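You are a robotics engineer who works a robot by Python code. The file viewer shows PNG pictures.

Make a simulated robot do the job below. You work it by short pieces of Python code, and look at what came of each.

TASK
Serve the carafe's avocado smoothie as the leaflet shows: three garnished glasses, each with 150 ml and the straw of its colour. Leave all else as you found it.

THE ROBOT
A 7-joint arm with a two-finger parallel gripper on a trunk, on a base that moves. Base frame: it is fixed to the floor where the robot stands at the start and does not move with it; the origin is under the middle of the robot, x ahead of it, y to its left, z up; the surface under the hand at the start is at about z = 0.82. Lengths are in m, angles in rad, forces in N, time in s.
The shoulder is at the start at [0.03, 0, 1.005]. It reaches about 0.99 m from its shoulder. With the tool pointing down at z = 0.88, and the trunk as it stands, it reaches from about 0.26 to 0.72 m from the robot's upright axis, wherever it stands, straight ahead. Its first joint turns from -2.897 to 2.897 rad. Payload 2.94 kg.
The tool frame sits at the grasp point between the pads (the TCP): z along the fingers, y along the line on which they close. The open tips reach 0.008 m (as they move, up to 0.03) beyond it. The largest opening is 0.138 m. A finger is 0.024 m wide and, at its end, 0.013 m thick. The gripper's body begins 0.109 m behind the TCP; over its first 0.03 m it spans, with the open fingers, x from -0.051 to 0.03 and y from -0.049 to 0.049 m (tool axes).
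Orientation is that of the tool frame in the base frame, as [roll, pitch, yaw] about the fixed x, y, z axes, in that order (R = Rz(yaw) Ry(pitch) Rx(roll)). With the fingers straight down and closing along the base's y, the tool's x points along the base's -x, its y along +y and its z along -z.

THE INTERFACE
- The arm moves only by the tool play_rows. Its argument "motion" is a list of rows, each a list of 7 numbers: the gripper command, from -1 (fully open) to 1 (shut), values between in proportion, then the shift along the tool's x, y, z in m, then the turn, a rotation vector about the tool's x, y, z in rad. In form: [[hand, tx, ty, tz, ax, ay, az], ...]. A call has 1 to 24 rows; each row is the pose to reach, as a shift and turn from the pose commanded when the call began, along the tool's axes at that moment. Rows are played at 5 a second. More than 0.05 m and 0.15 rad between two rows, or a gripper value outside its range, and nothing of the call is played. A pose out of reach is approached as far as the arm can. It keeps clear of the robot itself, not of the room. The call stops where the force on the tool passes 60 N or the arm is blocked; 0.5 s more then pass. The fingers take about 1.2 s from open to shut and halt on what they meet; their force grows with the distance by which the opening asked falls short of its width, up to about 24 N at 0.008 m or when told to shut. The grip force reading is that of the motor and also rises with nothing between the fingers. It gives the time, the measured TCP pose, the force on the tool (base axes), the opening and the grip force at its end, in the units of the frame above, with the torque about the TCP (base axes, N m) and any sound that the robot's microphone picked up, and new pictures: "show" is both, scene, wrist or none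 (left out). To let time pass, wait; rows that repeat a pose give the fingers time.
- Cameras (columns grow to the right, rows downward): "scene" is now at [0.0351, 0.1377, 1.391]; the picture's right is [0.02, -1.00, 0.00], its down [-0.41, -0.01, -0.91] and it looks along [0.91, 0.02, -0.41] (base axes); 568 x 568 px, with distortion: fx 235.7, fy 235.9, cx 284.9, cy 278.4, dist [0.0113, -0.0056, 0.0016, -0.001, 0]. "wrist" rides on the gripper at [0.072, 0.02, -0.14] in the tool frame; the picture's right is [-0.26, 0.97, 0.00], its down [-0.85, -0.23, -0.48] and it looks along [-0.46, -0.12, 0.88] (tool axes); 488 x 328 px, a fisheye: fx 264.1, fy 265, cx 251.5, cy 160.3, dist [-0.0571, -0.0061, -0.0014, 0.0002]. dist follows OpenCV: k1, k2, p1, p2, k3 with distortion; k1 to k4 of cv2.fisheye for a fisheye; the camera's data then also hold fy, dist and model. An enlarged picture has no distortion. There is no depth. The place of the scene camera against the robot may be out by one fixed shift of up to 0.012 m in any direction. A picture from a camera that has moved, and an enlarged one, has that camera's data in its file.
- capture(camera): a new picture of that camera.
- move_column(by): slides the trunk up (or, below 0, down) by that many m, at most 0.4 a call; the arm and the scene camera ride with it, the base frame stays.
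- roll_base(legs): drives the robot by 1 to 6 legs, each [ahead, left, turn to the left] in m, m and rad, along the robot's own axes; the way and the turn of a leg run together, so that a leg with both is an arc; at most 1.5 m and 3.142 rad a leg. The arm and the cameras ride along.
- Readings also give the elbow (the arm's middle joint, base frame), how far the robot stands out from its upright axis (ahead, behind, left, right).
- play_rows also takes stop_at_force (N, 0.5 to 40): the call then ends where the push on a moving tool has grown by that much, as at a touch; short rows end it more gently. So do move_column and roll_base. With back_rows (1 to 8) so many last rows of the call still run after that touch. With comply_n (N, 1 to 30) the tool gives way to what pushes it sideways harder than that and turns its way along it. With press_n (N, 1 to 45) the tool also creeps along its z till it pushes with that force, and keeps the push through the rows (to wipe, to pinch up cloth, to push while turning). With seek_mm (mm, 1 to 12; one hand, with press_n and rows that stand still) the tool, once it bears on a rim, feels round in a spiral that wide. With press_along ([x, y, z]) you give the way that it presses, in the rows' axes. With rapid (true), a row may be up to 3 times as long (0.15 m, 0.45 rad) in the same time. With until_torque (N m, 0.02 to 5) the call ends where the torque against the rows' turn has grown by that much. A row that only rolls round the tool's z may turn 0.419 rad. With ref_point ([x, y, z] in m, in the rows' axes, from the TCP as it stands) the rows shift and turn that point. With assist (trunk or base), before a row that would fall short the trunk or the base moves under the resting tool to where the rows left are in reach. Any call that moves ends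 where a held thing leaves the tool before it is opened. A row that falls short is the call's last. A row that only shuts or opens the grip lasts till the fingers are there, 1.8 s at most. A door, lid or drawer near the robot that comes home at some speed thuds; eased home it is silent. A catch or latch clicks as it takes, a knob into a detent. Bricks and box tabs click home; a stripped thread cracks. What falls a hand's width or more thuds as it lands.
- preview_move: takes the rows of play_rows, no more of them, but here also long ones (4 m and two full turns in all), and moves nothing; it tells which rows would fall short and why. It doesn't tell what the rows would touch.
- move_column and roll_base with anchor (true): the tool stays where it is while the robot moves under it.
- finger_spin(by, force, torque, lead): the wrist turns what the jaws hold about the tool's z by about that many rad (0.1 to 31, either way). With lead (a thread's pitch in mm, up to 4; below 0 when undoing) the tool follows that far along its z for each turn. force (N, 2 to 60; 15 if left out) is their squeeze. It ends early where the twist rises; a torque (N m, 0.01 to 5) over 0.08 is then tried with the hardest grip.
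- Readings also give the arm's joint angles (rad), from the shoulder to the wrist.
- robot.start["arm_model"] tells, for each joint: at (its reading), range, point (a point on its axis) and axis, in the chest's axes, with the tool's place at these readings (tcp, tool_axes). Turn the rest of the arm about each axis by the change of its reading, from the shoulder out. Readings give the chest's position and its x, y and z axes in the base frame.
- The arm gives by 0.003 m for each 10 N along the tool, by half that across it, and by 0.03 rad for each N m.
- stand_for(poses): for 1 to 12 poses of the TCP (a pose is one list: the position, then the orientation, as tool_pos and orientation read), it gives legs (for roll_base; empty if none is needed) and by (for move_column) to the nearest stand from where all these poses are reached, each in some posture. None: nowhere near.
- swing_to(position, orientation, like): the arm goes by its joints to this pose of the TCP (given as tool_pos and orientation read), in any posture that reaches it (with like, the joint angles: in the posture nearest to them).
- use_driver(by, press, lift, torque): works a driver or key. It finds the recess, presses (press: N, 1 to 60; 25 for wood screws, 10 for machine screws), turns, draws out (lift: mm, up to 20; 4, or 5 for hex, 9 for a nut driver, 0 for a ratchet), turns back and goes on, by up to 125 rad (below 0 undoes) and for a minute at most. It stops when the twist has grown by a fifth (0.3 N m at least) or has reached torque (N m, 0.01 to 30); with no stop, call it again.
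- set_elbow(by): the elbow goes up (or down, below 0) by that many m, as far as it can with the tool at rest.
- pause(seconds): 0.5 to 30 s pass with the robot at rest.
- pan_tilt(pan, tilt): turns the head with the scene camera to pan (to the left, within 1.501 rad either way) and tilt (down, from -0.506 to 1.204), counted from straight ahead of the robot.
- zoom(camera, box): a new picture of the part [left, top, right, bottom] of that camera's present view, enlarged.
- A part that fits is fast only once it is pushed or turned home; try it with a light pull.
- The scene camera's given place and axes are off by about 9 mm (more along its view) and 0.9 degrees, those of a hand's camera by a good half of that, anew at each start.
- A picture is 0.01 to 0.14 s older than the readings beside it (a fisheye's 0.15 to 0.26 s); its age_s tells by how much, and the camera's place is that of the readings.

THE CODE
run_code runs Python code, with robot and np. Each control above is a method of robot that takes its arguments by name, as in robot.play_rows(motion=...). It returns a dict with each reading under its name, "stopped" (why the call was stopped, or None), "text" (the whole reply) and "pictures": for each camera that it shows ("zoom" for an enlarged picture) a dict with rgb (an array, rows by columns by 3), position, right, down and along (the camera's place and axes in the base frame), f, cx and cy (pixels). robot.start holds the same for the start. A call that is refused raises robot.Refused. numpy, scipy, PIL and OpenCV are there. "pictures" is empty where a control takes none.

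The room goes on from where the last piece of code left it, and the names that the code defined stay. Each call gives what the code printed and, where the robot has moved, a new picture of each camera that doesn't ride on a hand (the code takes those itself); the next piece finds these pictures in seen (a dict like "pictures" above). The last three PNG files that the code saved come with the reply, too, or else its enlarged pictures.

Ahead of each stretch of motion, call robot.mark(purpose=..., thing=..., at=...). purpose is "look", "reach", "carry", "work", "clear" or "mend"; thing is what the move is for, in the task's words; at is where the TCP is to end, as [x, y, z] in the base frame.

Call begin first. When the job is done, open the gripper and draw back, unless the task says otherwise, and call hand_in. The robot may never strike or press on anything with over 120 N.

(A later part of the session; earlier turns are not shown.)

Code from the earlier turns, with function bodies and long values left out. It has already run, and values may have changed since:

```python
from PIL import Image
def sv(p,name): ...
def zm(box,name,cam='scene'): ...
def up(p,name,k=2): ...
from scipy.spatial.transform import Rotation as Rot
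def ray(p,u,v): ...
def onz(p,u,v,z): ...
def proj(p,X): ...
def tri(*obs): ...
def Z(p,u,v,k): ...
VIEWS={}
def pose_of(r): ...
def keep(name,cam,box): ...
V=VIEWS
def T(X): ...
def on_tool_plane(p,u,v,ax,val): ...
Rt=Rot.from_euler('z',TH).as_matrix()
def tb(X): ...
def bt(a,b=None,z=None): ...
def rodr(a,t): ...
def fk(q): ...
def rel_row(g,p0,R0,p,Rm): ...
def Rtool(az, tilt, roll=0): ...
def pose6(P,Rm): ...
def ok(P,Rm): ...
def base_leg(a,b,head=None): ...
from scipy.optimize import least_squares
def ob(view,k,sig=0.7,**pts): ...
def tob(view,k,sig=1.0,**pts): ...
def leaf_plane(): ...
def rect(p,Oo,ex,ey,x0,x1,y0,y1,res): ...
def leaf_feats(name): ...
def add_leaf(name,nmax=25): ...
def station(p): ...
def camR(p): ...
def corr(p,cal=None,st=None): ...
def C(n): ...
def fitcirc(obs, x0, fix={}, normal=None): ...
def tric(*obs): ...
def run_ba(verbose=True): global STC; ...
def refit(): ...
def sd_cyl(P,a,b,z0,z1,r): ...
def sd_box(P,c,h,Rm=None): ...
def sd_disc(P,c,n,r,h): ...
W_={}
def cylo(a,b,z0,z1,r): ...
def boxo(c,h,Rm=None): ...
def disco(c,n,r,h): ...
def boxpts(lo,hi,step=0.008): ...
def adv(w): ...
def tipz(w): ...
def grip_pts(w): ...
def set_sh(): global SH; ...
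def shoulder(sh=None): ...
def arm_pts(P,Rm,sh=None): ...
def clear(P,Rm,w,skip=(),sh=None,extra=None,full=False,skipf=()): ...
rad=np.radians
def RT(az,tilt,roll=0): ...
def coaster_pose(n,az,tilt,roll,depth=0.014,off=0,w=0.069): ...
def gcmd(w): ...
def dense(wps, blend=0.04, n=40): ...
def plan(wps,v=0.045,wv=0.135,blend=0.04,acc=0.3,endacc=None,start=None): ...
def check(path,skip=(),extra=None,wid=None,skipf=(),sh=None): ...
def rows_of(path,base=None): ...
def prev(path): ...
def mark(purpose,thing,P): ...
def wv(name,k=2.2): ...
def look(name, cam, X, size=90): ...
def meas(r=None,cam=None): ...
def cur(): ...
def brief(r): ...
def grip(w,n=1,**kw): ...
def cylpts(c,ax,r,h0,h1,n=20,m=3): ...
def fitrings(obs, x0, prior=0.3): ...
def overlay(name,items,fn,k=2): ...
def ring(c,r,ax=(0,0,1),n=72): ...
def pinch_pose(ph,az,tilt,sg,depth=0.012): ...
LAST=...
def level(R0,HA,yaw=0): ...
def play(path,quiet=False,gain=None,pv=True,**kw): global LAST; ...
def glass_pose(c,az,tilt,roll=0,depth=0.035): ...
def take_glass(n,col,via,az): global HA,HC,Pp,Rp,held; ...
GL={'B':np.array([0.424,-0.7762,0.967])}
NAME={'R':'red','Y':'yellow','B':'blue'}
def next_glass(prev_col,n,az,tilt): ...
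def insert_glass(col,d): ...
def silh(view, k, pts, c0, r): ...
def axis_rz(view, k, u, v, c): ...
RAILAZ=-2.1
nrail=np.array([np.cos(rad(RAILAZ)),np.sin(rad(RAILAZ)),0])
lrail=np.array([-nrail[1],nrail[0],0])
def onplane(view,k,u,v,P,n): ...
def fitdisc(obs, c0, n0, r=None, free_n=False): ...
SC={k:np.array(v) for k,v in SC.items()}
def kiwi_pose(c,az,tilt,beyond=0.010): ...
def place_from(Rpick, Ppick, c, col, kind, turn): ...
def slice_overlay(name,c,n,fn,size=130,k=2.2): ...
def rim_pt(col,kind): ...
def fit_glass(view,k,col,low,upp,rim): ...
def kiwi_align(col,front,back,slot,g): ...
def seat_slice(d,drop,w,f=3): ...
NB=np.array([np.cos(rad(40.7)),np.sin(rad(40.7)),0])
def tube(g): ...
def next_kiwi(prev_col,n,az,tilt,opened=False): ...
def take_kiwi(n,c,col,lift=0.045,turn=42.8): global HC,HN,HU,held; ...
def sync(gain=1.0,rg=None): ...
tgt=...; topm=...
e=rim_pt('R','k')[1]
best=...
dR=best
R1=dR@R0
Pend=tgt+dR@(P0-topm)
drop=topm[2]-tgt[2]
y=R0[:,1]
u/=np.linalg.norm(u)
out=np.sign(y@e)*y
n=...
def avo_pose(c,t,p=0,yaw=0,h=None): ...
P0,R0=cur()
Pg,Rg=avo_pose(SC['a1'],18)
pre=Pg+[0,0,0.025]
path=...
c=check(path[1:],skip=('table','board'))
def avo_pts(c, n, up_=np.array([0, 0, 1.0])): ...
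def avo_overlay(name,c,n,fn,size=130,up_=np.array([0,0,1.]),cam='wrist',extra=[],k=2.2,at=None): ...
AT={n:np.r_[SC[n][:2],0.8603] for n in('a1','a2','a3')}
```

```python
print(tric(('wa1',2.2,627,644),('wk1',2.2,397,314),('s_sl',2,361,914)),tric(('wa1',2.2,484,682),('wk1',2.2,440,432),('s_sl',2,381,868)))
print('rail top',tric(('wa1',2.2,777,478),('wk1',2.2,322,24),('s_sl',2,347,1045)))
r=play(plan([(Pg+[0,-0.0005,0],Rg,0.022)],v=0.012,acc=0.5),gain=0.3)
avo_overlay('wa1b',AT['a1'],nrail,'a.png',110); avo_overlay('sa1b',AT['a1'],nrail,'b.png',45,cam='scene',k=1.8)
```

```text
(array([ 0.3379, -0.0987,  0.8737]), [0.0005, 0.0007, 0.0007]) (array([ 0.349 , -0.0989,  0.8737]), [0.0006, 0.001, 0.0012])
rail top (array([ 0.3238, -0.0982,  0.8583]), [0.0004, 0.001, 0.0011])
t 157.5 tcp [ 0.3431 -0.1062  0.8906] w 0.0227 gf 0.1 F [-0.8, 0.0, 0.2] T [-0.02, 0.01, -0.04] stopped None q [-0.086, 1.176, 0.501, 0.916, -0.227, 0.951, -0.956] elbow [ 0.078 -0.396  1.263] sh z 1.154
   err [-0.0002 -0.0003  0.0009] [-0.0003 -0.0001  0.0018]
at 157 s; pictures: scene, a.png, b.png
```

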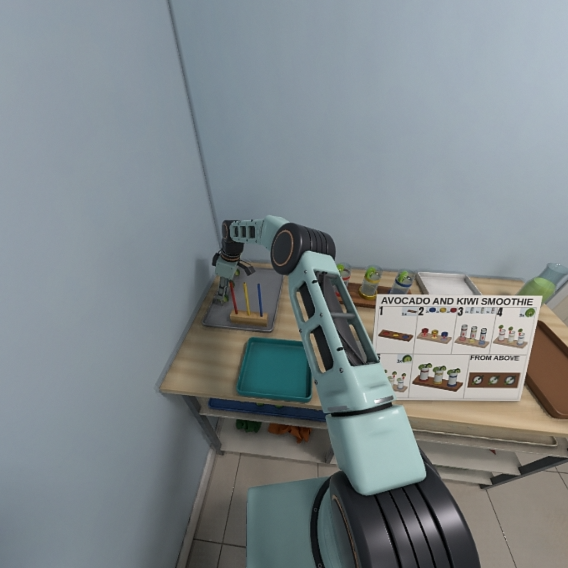

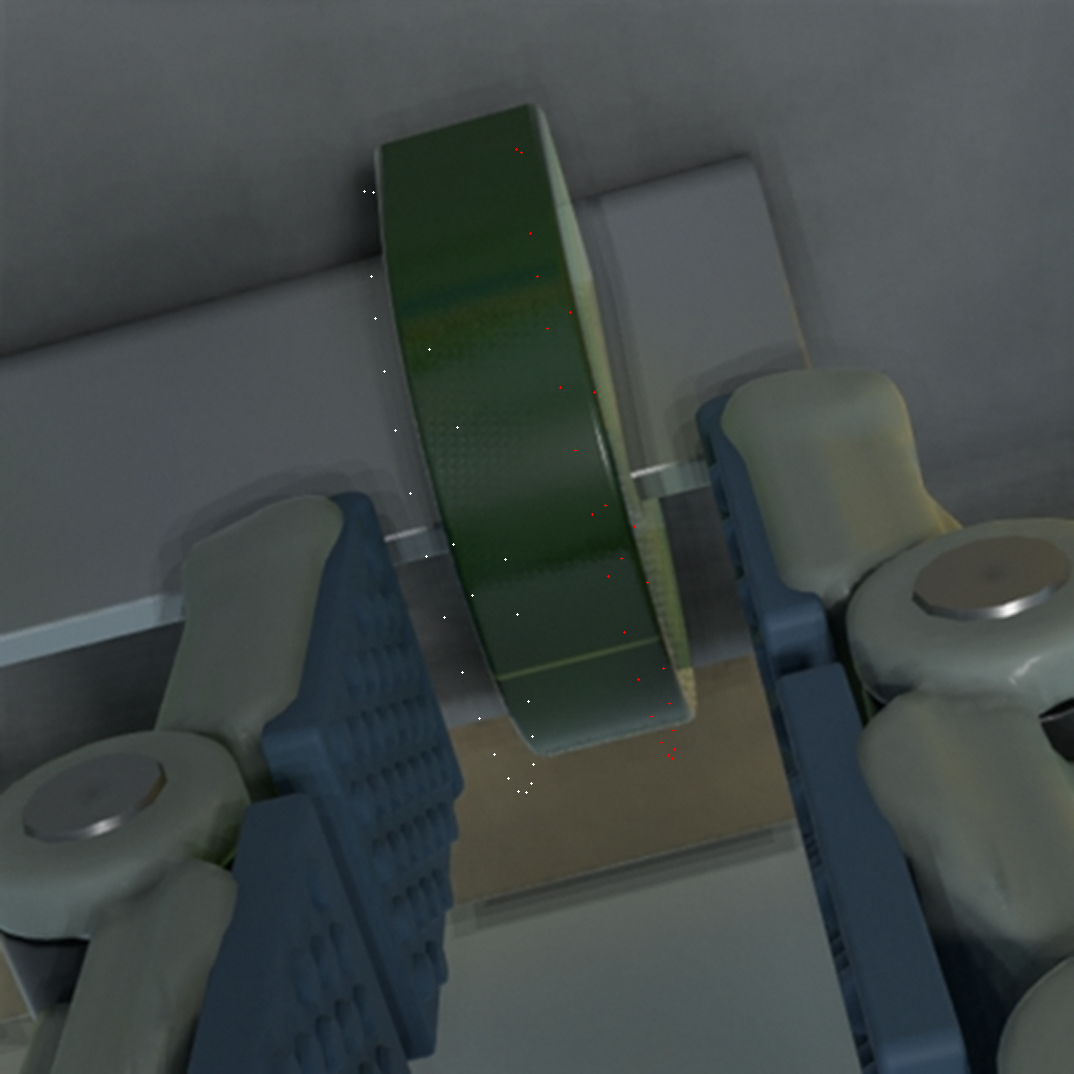

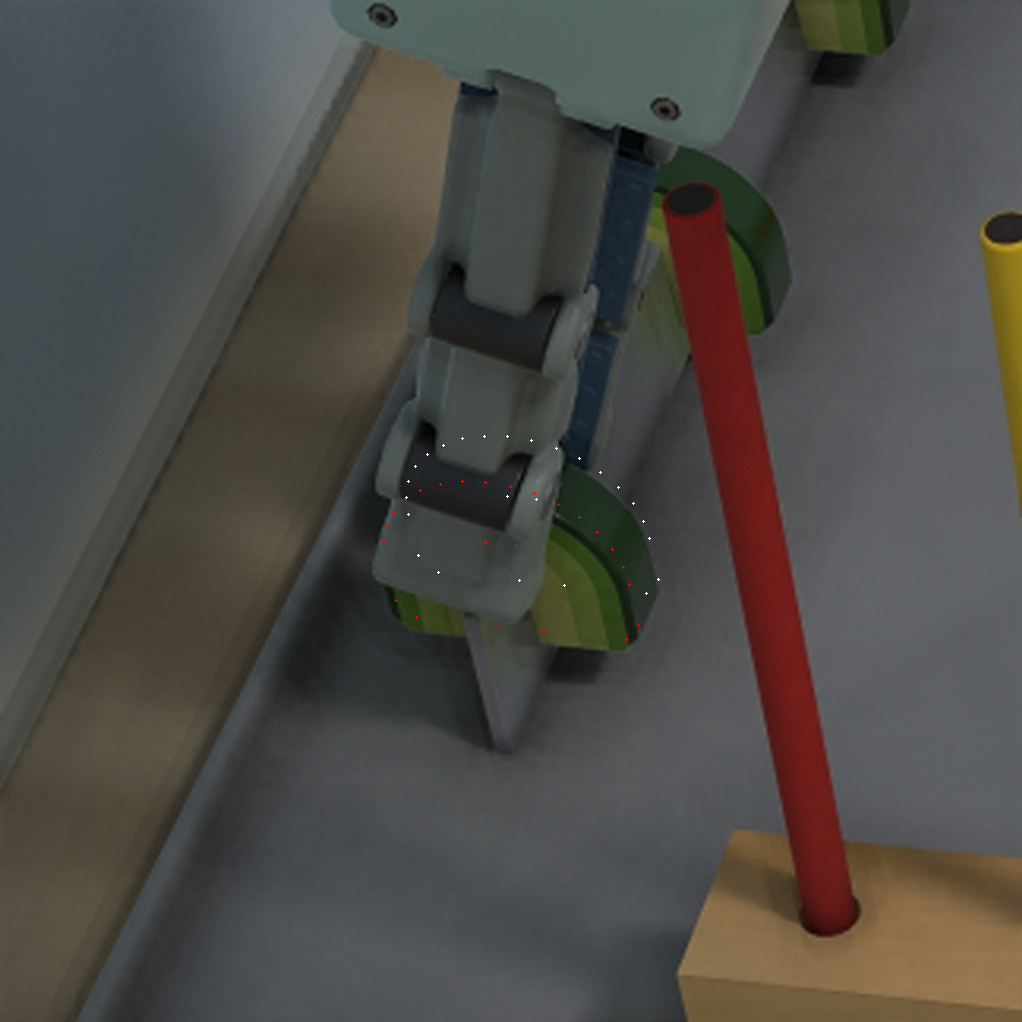

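```python
import inspect
print(cur()); print(meas())
print(W_.keys())
```

```text
(array([ 0.343 , -0.1059,  0.8899]), array([[-0.0345, -0.9993,  0.0111],
       [-0.9504,  0.0362,  0.3088],
       [-0.309 ,  0.0002, -0.9511]]))
(array([ 0.3431, -0.1062,  0.8906]), array([[-0.0331, -0.9994,  0.0108],
       [-0.9506,  0.0348,  0.3086],
       [-0.3088, -0.0001, -0.9511]]))
dict_keys(['sB', 'sY', 'sR', 'holder', 'a1', 'a2', 'a3', 'rail', 'wallL', 'wallB', 'table', 'leaf', 'leafpost', 'board', 'teal', 'cB', 'cY', 'cR', 'GB', 'GY', 'GR', 'KB', 'KY', 'KR'])
at 157 s; pictures: none, as the robot has not moved
```

```python
p=dict(robot.capture(camera='scene')['pictures']['scene']); up(p,'s.png',2)
p=wv('w_a1'); up(p,'w.png',2.2)
avo_overlay('z_a1',np.array([0.3435,-0.0988,0.859]),nrail,'z.png',size=110)
print(nrail,lrail,NB,W_['KB'],NAME)
```

```text
[ 0.9993 -0.0366  0.    ] [0.0366 0.9993 0.    ] [0.7581 0.6521 0.    ] <function disco.<locals>.<lambda> at 0x7f2e00f60220> {'R': 'red', 'Y': 'yellow', 'B': 'blue'}
at 157 s; pictures: s.png, w.png, z.png
```

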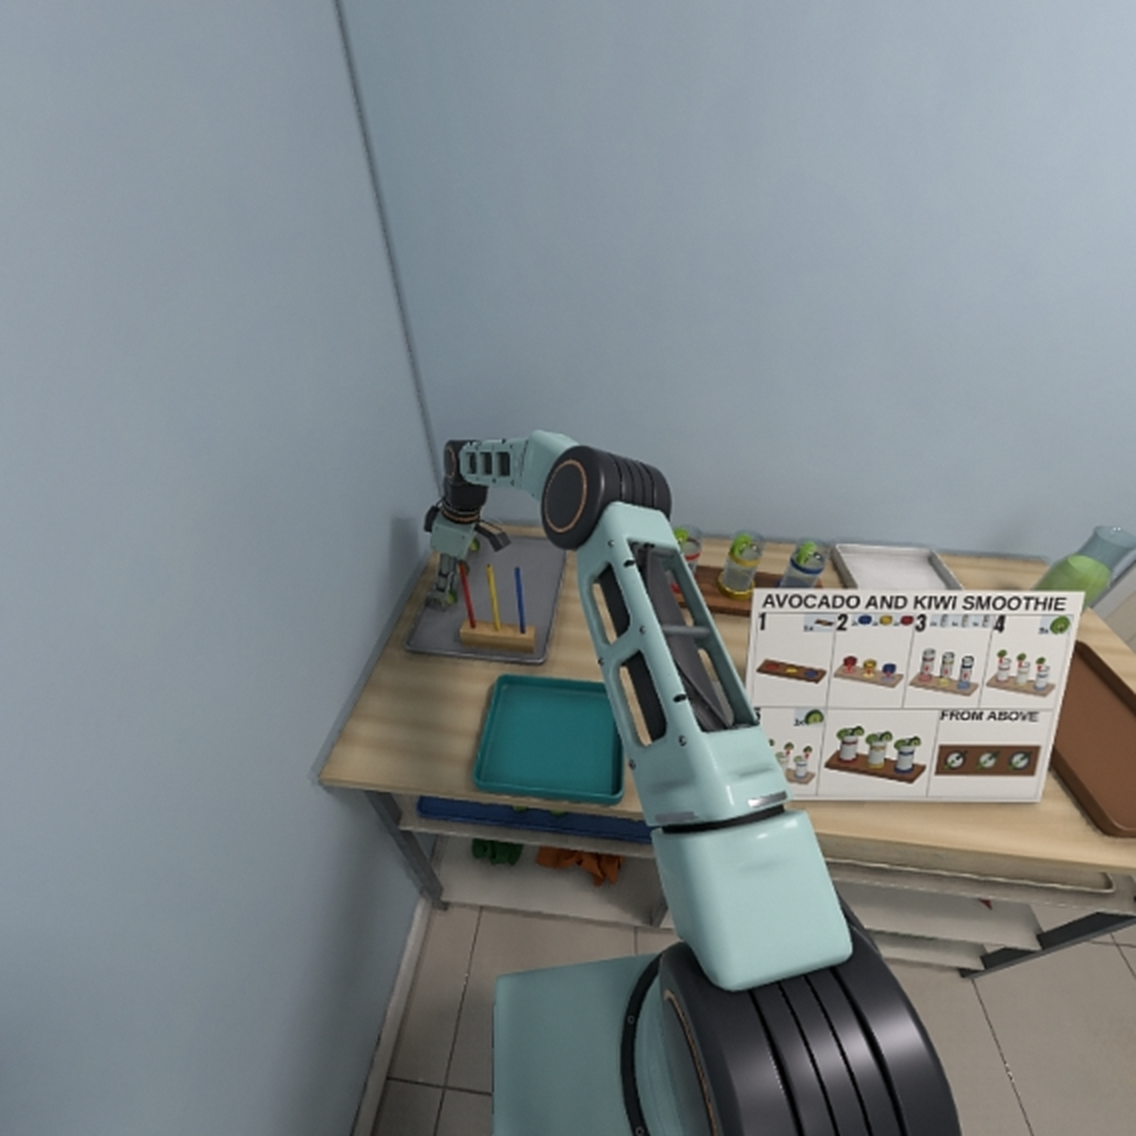

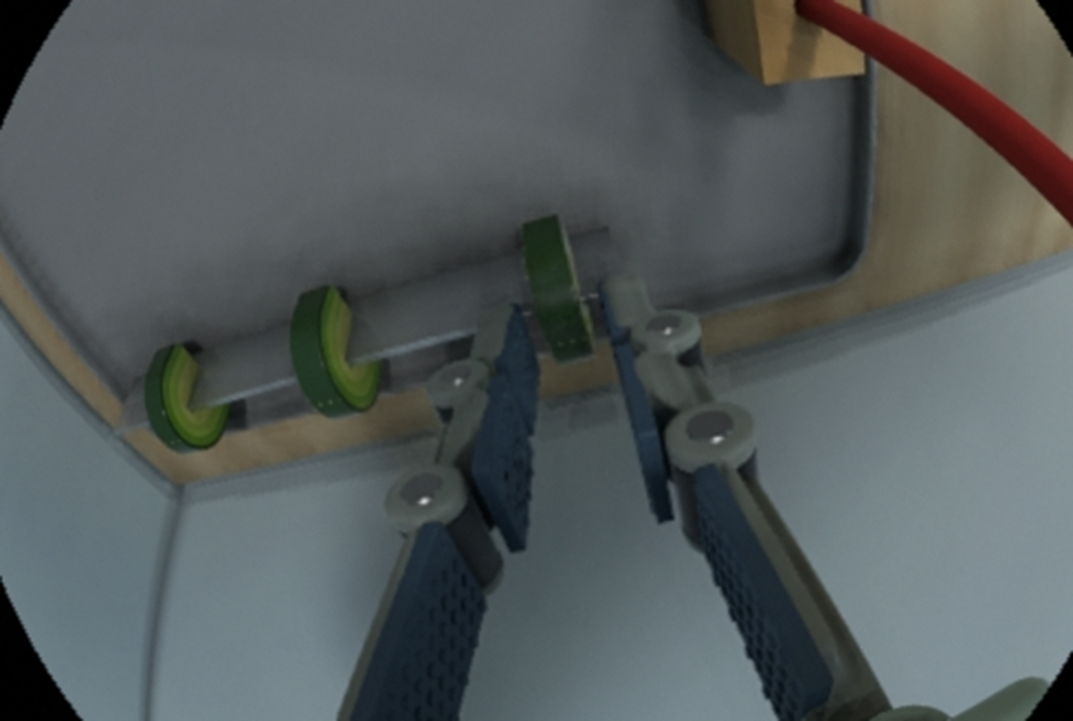

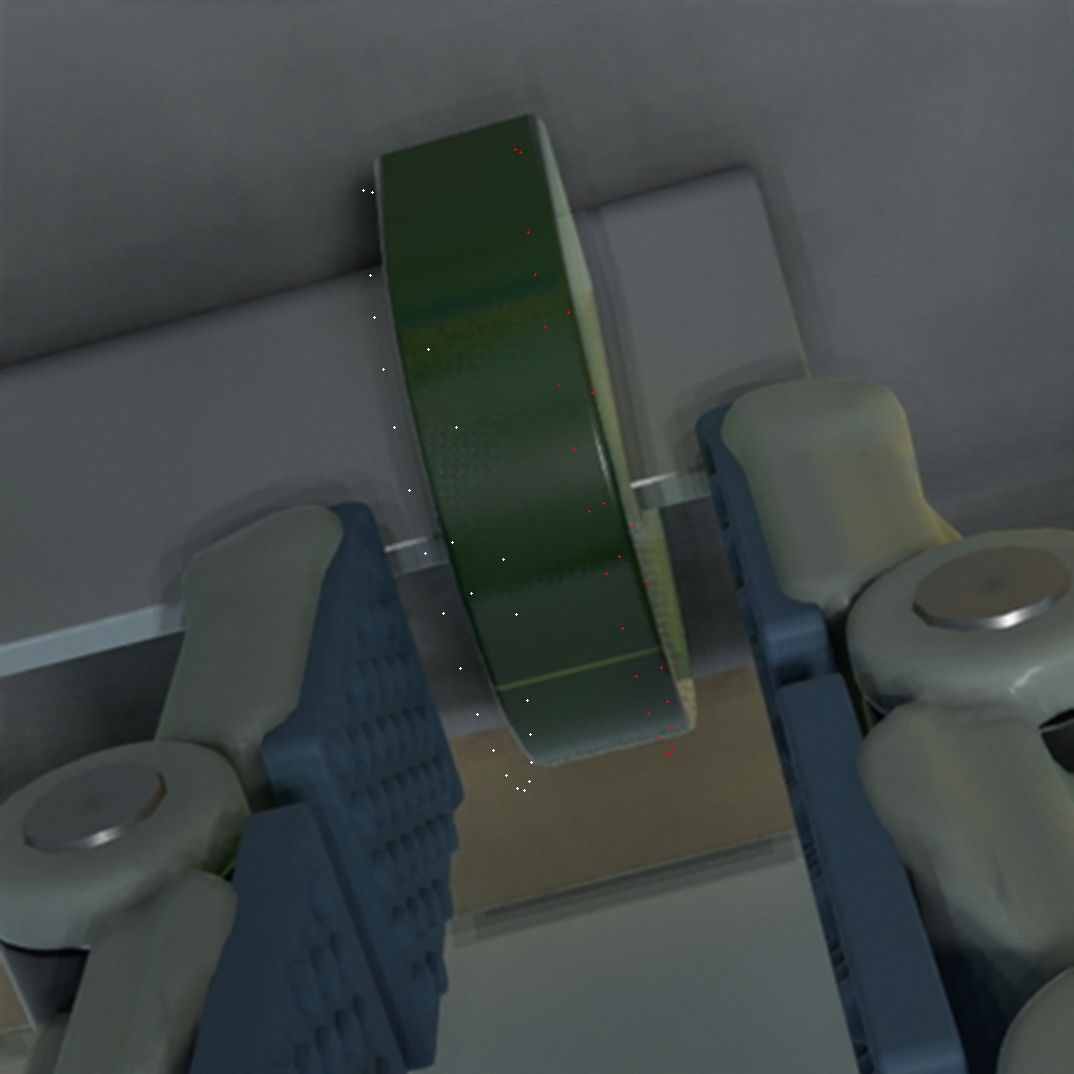

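```python
P0,R0=cur()
Pg=P0+np.array([-0.0008,-0.0005,-0.0008])
slot=np.array([0.3428,-0.0993,0.8590])
HS=R0.T@(slot-Pg); print('slot in tool',HS)
F,Bk=avo_pts(slot,nrail); HELD=(np.r_[F,Bk]-Pg)@R0
Rz=lambda d:Rot.from_euler('z',d,degrees=True).as_matrix()
tgt,e=rim_pt('B','a'); R1=Rz(-137.2)@R0
P1=tgt-R1@HS; print(P1,R1)
hov=0.0206+0.012
wps=[(Pg+[0,0,0.05],R0,0.004),(np.array([0.375,-0.20,1.045]),Rz(-20)@R0,None),(np.array([0.41,-0.45,1.085]),Rz(-75)@R0,None),(P1+[0,0.03,hov+0.045],Rz(-132)@R0,None),(P1+[0,0,hov],R1,None)]
path=plan(wps,start=(Pg,R0,0.004),blend=0.05)
check(path,skip=('a1','rail'),extra=HELD,wid=0.011)
print(clear(P1,R1,0.011,skip=('a1',),full=True)); print(clear(P1,R1,0.022,skip=('a1',),full=True))
prev(path)
print(robot.preview_move(motion=rows_of(path[::2]+[(P1,R1,0.004)]))['text'])
brief(LAST)
```

```text
slot in tool [ 0.0026 -0.0003  0.0308]
[ 0.4368 -0.792   0.9971] [[-0.6204  0.7579  0.2017]
 [ 0.7208  0.6524 -0.2341]
 [-0.309   0.0002 -0.9511]]
23 rows; reach 0.6781 clear [(0.0122, 'GB', 'held', 22), (0.0149, 'KB', 'held', 22), (0.0234, 'table', 'held', 0), (0.0248, 'sR', 'body', 0), (0.035, 'KB', 'finger', 22)]
([(0.0028, 'GB', 'finger'), (0.0205, 'KB', 'finger'), (0.0773, 'GY', 'finger'), (0.1038, 'KY', 'finger'), (0.1078, 'KB', 'body'), (0.1107, 'cB', 'finger')], 0.6724)
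([(0.0015, 'GB', 'finger'), (0.0209, 'KB', 'finger'), (0.0745, 'GY', 'finger'), (0.1015, 'KY', 'finger'), (0.1078, 'KB', 'body'), (0.1095, 'cB', 'finger')], 0.6724)
every row is in reach
every row is in reach
t 157.5 tcp [ 0.3431 -0.1062  0.8906] w 0.0227 gf 0.1 F [-0.8, 0.0, 0.2] T [-0.02, 0.01, -0.04] stopped None q [-0.086, 1.176, 0.501, 0.916, -0.227, 0.951, -0.956] elbow [ 0.078 -0.396  1.263] sh z 1.154
at 157 s; pictures: scene
```

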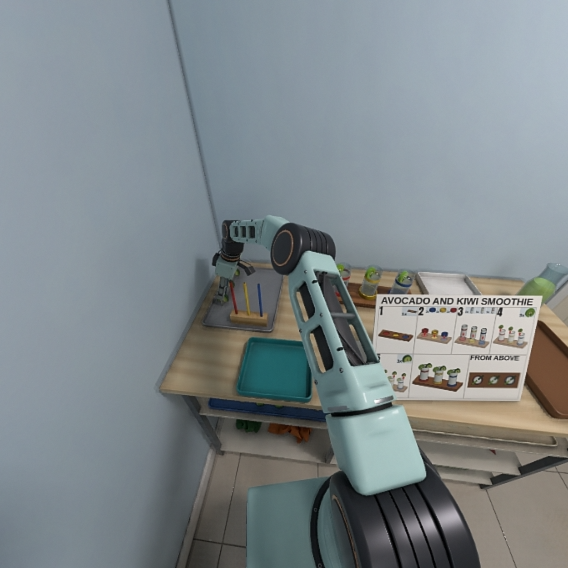

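```python
Pg=P0+np.array([-0.0008,-0.0005,-0.0005])
r=play([(Pg,R0,0.016),(Pg,R0,0.005),(Pg,R0,0.005)],gain=0)
print(meas())
avo_overlay('z_a1g',slot,nrail,'z.png',size=110)
```

```text
t 158.5 tcp [ 0.3428 -0.1076  0.8901] w 0.012 gf 18.9 F [-0.4, 1.4, 0.8] T [0.02, -0.01, -0.01] stopped None q [-0.082, 1.173, 0.501, 0.923, -0.227, 0.948, -0.956] elbow [ 0.08  -0.396  1.267] sh z 1.154
  | mean force: [0.39, -0.12, -0.1]
   err [ 0.0006 -0.0012  0.0007] [-0.0004 -0.0001  0.0008]
(array([ 0.3428, -0.1076,  0.8901]), array([[-0.0337, -0.9994,  0.0109],
       [-0.9506,  0.0354,  0.3084],
       [-0.3086,  0.    , -0.9512]]))
at 159 s; pictures: scene, z.png
```

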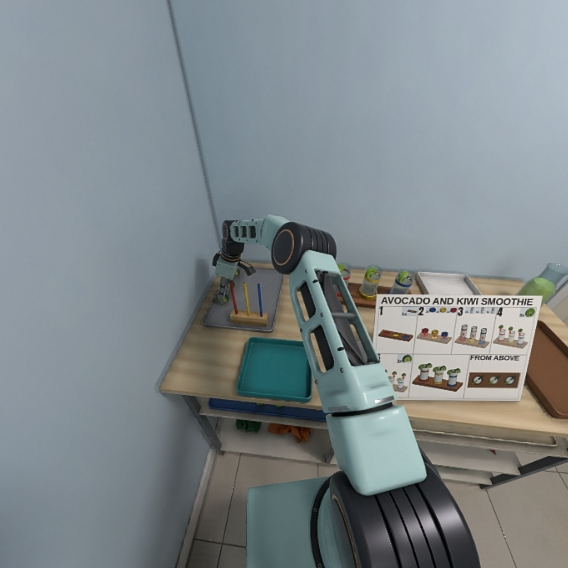

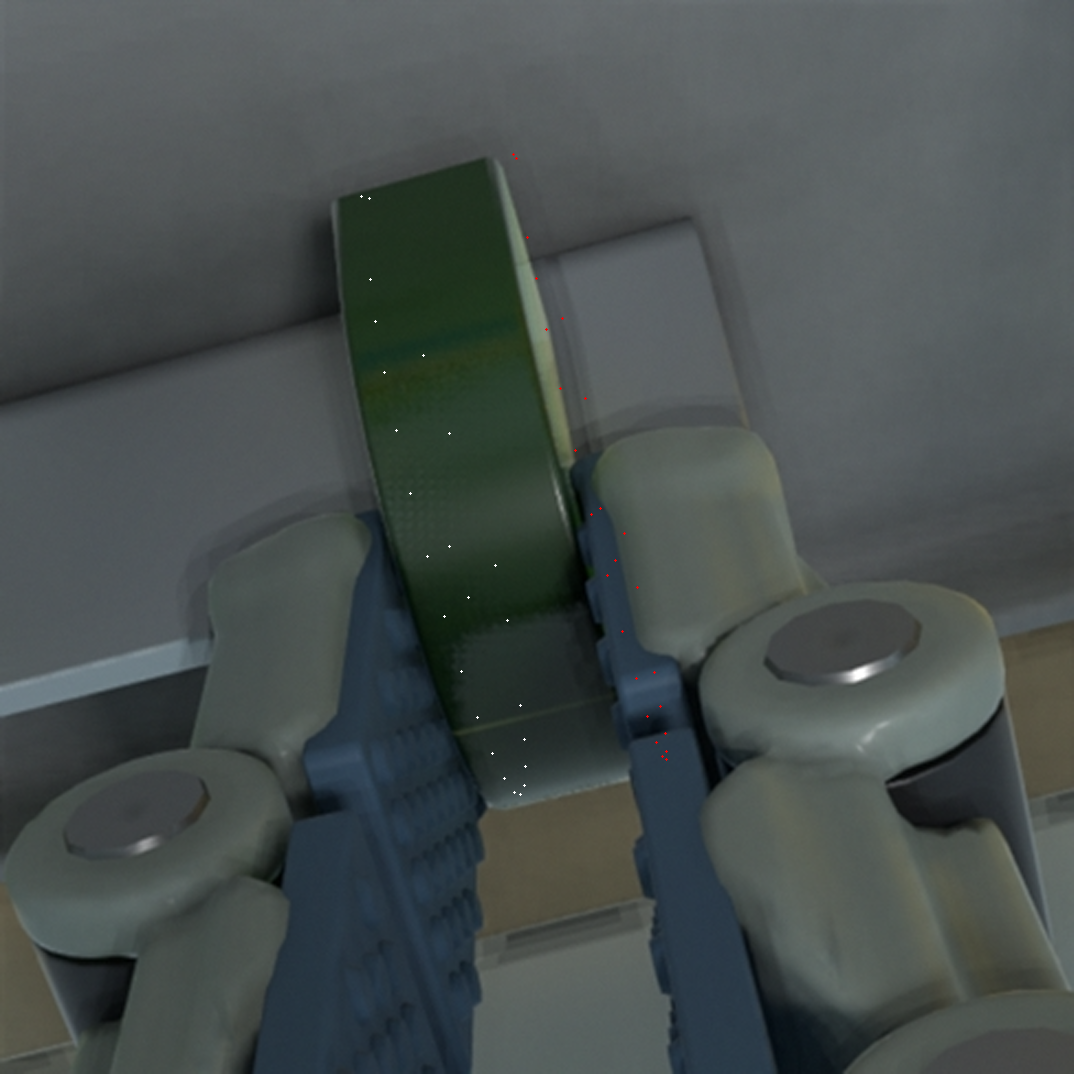

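```python
Pm,Rm=meas(); HS=R0.T@(np.array([0.3430,-0.0993,0.859])-Pm); HS[1]=0; print(HS)
P1=tgt-R1@HS
mark('carry','avocado slice to the blue glass',P1)
wps=[(Pg+[0,0,0.055],R0,0.005),(np.array([0.375,-0.20,1.045]),Rz(-20)@R0,None),(np.array([0.41,-0.45,1.085]),Rz(-75)@R0,None),(P1+[0,0.03,hov+0.045],Rz(-132)@R0,None),(P1+[0,0,hov],R1,None)]
path=plan(wps,blend=0.05,acc=0.2,endacc=0.2)
c=check(path,skip=('a1','rail'),extra=HELD,wid=0.011)
assert c>0.008
r=play(path); del W_['a1']
Pm,Rm=meas(); sl=Pm+Rm@HS
g=GL['B']
avo_overlay('z_a1h',sl,Rm[:,1],'z.png',size=170,at=(g+sl)/2,extra=[(ring(g,0.0288),(0,255,255)),(ring(g+[0,0,-0.0291],0.0291),(255,255,0)),(ring(g+[0,0,-0.0402],0.0291),(255,255,0))])
p=wv('w_a1h'); up(p,'w.png',2.2)
```

```text
[0.0017 0.     0.0322]
25 rows; reach 0.677 clear [(0.0131, 'GB', 'held', 24), (0.0144, 'KB', 'held', 24), (0.0209, 'table', 'held', 0), (0.0247, 'sR', 'body', 0), (0.0347, 'KB', 'finger', 24)]
t 164.4 tcp [ 0.4364 -0.793   1.029 ] w 0.012 gf 19.5 F [0.4, 0.5, 0.1] T [0.01, 0.03, -0.01] stopped None q [0.466, 0.967, -0.18, 0.834, -0.007, 1.072, 0.517] elbow [ 0.059 -0.6    1.332] sh z 1.1544
   err [ 0.0006 -0.0017 -0.0017] [-0.0018 -0.0012  0.0011]
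at 164 s; pictures: scene, z.png, w.png
```

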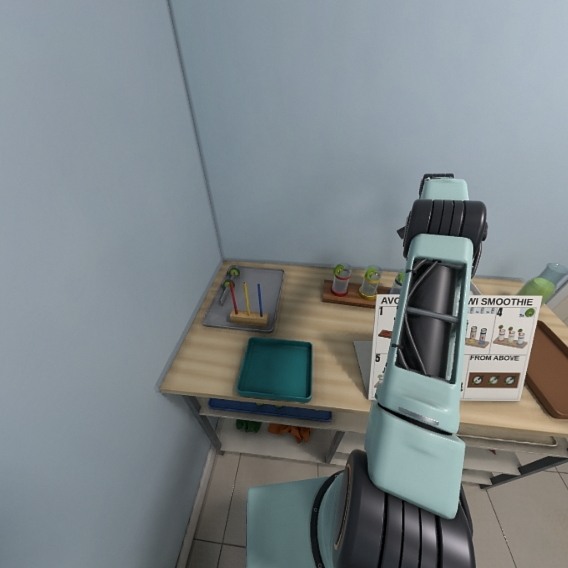

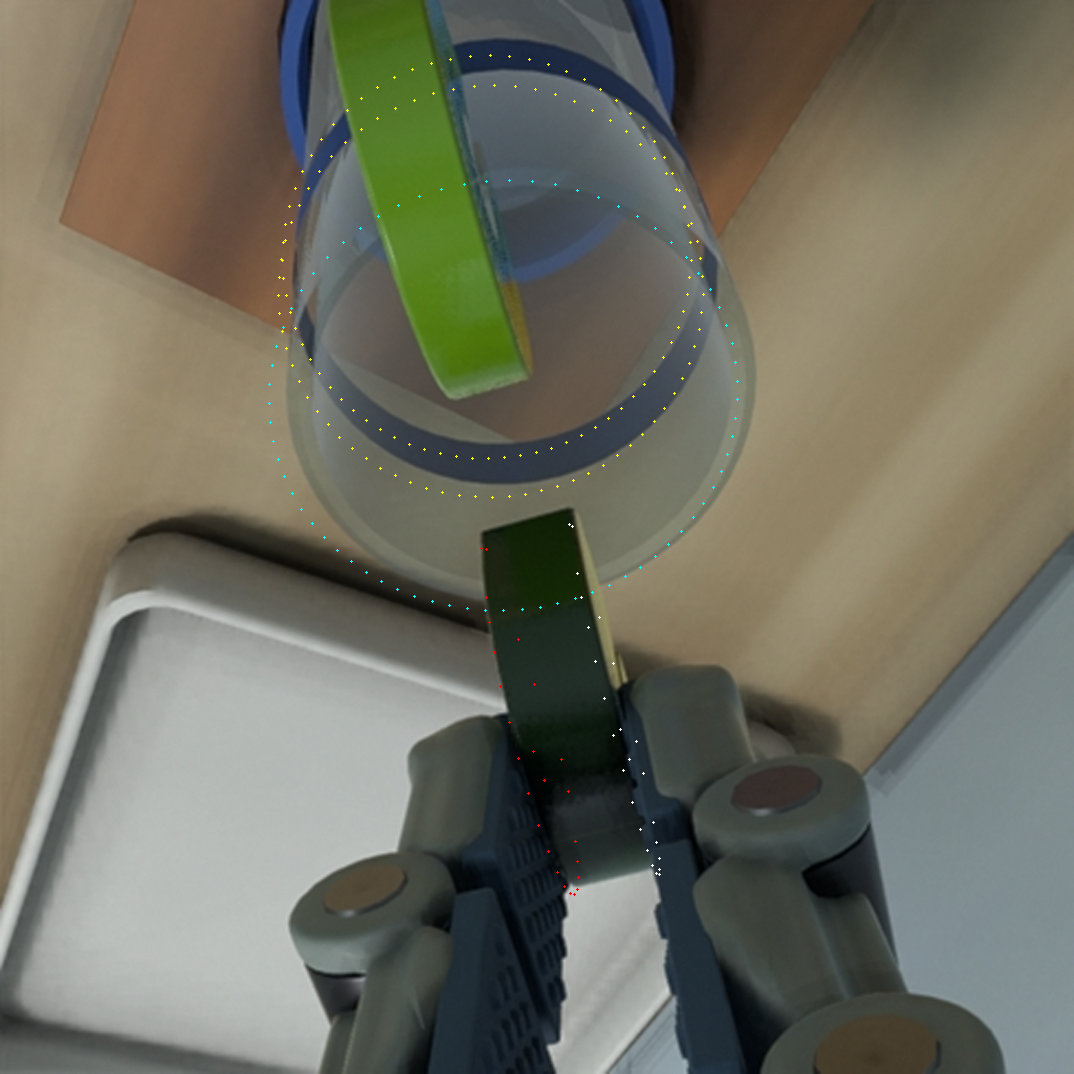

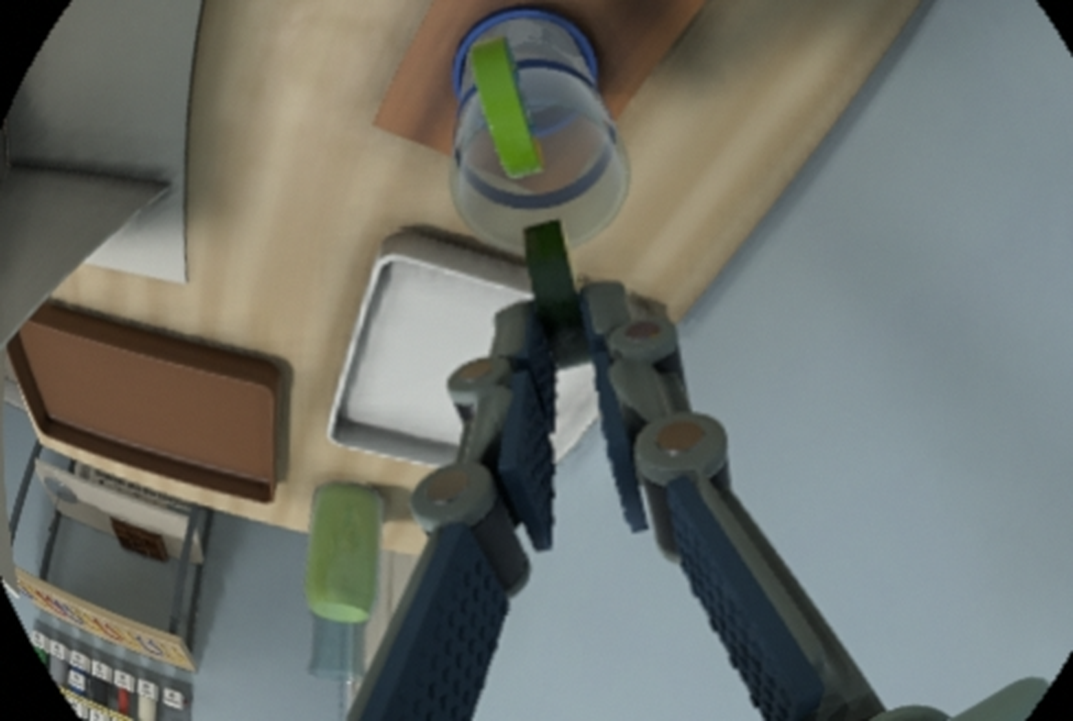

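```python
from scipy.ndimage import map_coordinates,gaussian_filter
def band_fit(view,col,g0,rng=0.006):
    p=C(view); im=np.asarray(p['rgb']).astype(float); Rr,Gg,Bb=im[...,0],im[...,1],im[...,2]; S=im.sum(2)+30
    f={'B':(Bb-(Rr+Gg)/2)/S,'R':(Rr-(Gg+Bb)/2)/S,'Y':(Rr-Bb)/S-2*np.maximum(Gg-Rr,0)/S}[col]; f=gaussian_filter(f,0.8)
    t=np.linspace(0,2*np.pi,120,endpoint=False); u=np.c_[np.cos(t),np.sin(t),0*t]*0.0291
    def val(c,dz):
        uv=proj(p,(Rt@(c+u+[0,0,dz]).T).T+bt(np.zeros(3))); return map_coordinates(f,[uv[:,1],uv[:,0]],order=1,mode='nearest')
    def sc(x):
        c=np.array([g0[0]+x[0],g0[1]+x[1],g0[2]+x[2]]); d=0.0012
        return np.mean(np.clip(val(c,-0.0291-d)-val(c,-0.0291+d),-0.05,0.08)+np.clip(val(c,-0.0402+d)-val(c,-0.0402-d),-0.05,0.08))
    best=max(((sc([x,y,0]),x,y) for x in np.arange(-rng,rng,0.0005) for y in np.arange(-rng,rng,0.0005)))
    from scipy.optimize import minimize
    s=minimize(lambda x:-sc(np.array(x)/1000),[best[1]*1000,best[2]*1000,0.01],method='Nelder-Mead',options=dict(initial_simplex=np.array([best[1]*1000,best[2]*1000,0])+np.r_[np.zeros((1,3)),np.eye(3)*0.5]))
    print('band fit',best,s.x,-s.fun); return np.array(g0)+s.x/1000
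gB=band_fit('z_a1h','B',GL['B']); print(gB)
gB2=fit_glass('z_a1h',2.2,'B',[(470,41),(510,39),(560,48),(610,72),(380,411),(440,436),(510,443),(580,431),(640,396)],[(470,71),(510,69),(560,79),(610,104),(400,459),(450,476),(510,483),(580,472),(640,438)],[(287,380),(755,370),(740,460),(700,525)])
# slice: corners seen in the same picture
Pm,Rm=meas(); nn=Rm[:,1]; sl=Pm+Rm@HS
print('slot model',sl)
for nm,(u,v),s in [('outer lower corner L',(482,533),1),('outer lower corner R',(573,508),-1),('top far L',(568,885),1)]:
    for sg in (1,-1):
        X=onplane('z_a1h',2.2,u,v,sl+nn*0.0055*sg,nn); 
    print(nm,X-sl)
def slice_fit(view,k,obs,sl0,nn):
    l=np.cross([0,0,1.],nn); p=C(view)
    def f(x):
        c=sl0+l*x[0]+nn*x[1]+np.array([0,0,x[2]]); o=[]
        for (lx,ny,z),(u,v) in obs:
            uv=(proj(p,np.array([bt(c+l*lx+nn*ny+np.array([0,0,z]))]))[0]+0.5)*k-0.5; o+=list((uv-[u,v])/2)
        return np.r_[o,x[2]/0.001]
    s=least_squares(f,np.zeros(3)); print('slice fit (l,n,z)',s.x,s.fun.round(1)); return sl0+l*s.x[0]+nn*s.x[1]+np.array([0,0,s.x[2]])
l=np.cross([0,0,1.],nn); print('l',l,'n',nn)
F,Bk=avo_pts(sl,nn); print(((proj(C('z_a1h'),np.array([bt(x) for x in F[[0,8,16,17,18,19,20]]]))+.5)*2.2).round())
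```

```text
band fit (np.float64(0.08351894006396149), np.float64(0.001000000000000006), np.float64(0.0025000000000000074)) [ 1.165   2.1951 -1.4447] 0.09070168542316079
[ 0.4245 -0.7746  0.9656]
glass [ 0.4248 -0.7745  0.9664] 1.27 model [ 0.4233 -0.7768  0.967 ]
slot model [ 0.4418 -0.7994  0.9979]
outer lower corner L [-0.0175  0.0119 -0.0216]
outer lower corner R [ 0.0583 -0.076  -0.2009]
top far L [ 0.0031 -0.012   0.0104]
l [-0.6532  0.7571  0.    ] n [ 0.7571  0.6532 -0.0001]
[[486. 598.]
 [548. 852.]
 [576. 842.]
 [482. 549.]
 [569. 792.]
 [487. 549.]
 [562. 760.]]
at 164 s; pictures: none, as the robot has not moved
```

```python
g=np.array([0.4247,-0.7746,0.967]); s_=sl+0.0013*l-0.0003*nn
d=g+0.0272*e-s_; print(d)
r=seat_slice(d,0.031,0.005,f=3)
Pm,Rm=meas(); sl=Pm+Rm@HS; print(sl)
avo_overlay('z_a1s',sl,Rm[:,1],'z.png',size=170,at=(g+sl)/2,extra=[(ring(g,0.0288),(0,255,255)),(ring(g+[0,0,-0.0291],0.0291),(255,255,0)),(ring(g+[0,0,-0.0402],0.0291),(255,255,0))])
print(band_fit('z_a1s','B',g))
```

```text
[ 0.0017  0.0034 -0.0309]
t 165.8 tcp [ 0.4374 -0.7888  1.0187] w 0.012 gf 19.3 F [-1.0, 0.5, 0.6] T [-0.01, -0.02, 0.02] stopped stopped in row 5: the force on the tool changed by as much as was asked; the commanded pose now lies on the row's line, as far along as the tool got q [0.459, 0.974, -0.18, 0.852, -0.007, 1.049, 0.525] elbow [ 0.057 -0.597  1.329] sh z 1.1544
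  | stopped in row 5: the force on the tool changed by as much as was asked; the commanded pose now lies on the row's line, as far along as the tool got
   err [-0.0003 -0.0002  0.0317] [-0.0018 -0.0018  0.0011]
went down 0.011327123333387812 expected 0.031
[ 0.4429 -0.7951  0.9876]
band fit (np.float64(0.08566200819102786), np.float64(-0.0009999999999999957), np.float64(-0.0009999999999999957)) [-1.0779 -0.7467  0.8434] 0.08711456242991211
[ 0.4236 -0.7753  0.9678]
at 166 s; pictures: scene, z.png
```

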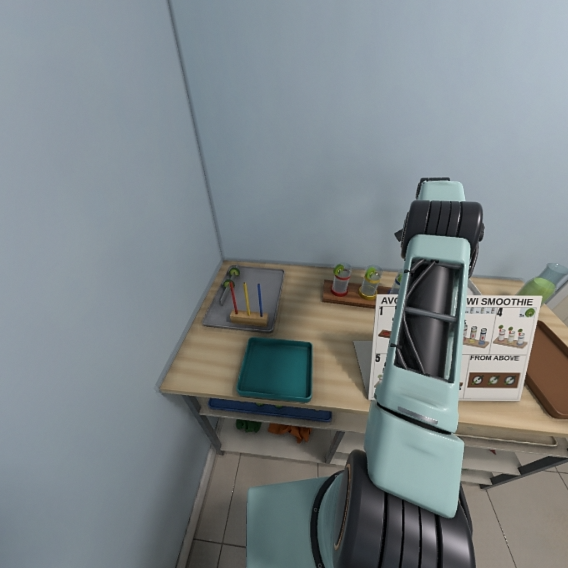

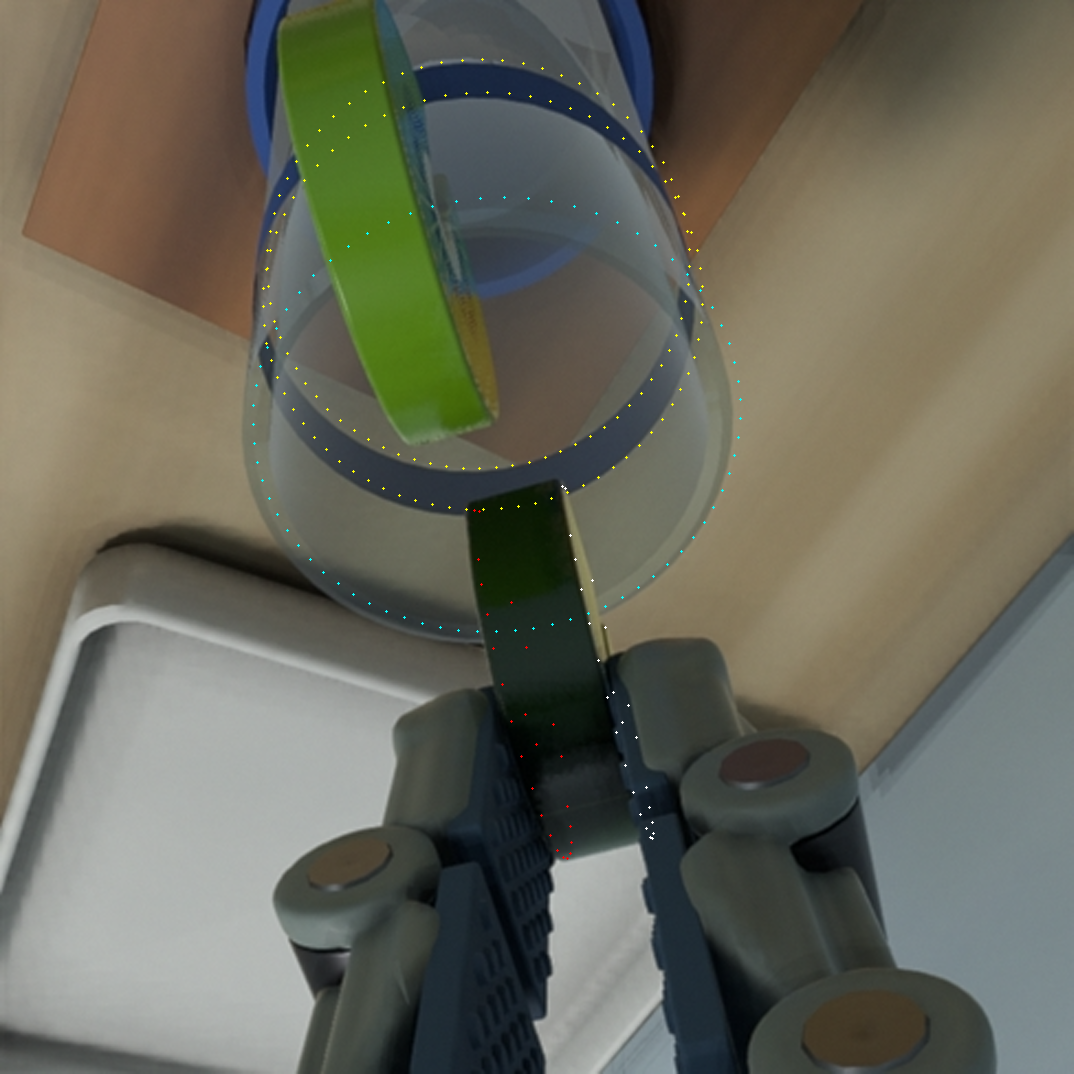

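```python
nn=Rm[:,1]; l=np.cross([0,0,1.],nn)
c=sl-nn*0.0055+np.array([0,0,-0.015])
look('z_a1t','wrist',c,56)
gq=band_fit('z_a1s','B',g)
F,Bk=avo_pts(sl,nn)
overlay('z_a1t',[(F,(255,0,0)),(Bk,(255,255,255)),(ring(gq,0.0288,n=200),(0,255,255))],'z2.png',3)
im=np.asarray(V['z_a1t']['rgb'] if 'z_a1t' in V else VIEWS['z_a1t']['rgb']).astype(float); im=np.clip((im/255)**0.6*255*1.1,0,255)
Image.fromarray(im.astype(np.uint8)).resize((im.shape[1]*3,im.shape[0]*3),Image.LANCZOS).save('z.png')
print(im.shape,((proj(C('z_a1t'),np.array([bt(x) for x in F[17:]]))+.5)*3).round(),((proj(C('z_a1t'),np.array([bt(x) for x in Bk[17:]]))+.5)*3).round())
print(LAST['text'])
```

```text
band fit (np.float64(0.08566200819102786), np.float64(-0.0009999999999999957), np.float64(-0.0009999999999999957)) [-1.0779 -0.7467  0.8434] 0.08711456242991211
(488, 488, 3) [[ 554.  213.]
 [ 883. 1145.]
 [ 572.  216.]
 [ 855. 1024.]
 [ 750.  987.]
 [ 791. 1100.]
 [ 693.  561.]
 [ 753.  733.]] [[ 889.  121.]
 [1169. 1074.]
 [ 899.  127.]
 [1141.  952.]
 [1083.  903.]
 [1118. 1018.]
 [1002.  479.]
 [1053.  655.]]
clock: 165.8
tool_pos: [0.8634, -0.3031, 1.0191]
orientation: [3.141, 0.319, 2.09]
contact_force: [-1.0, 0.5, 0.6]
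wrist_torque: [-0.01, -0.02, 0.02]
width: 0.012
gripper_force: 19.3
joint angles: [0.459, 0.974, -0.18, 0.852, -0.007, 1.049, 0.525]
elbow: [0.5265, -0.0422, 1.3289]
joints allow a turn about the tool's z of: [2.793, -3.84]
trunk travel left (down, up): [-0.374, 0.079]
robot x, y, heading: [0.2137, 0.1026, 0.015]
stands out: [0.68, 0.283, 0.283, 0.438]
chest position: [0.2158, 0.1011, 1.1544]
chest axes: [[0.9999, 0.0103, 0.0001], [-0.0103, 0.9999, -0.0001], [-0.0001, 0.0001, 1.0]]
head pan, tilt: [-0.098, 0.698]
stopped in row 5: the force on the tool changed by as much as was asked; the commanded pose now lies on the row's line, as far along as the tool got
at 166 s; pictures: z2.png, z.png
```

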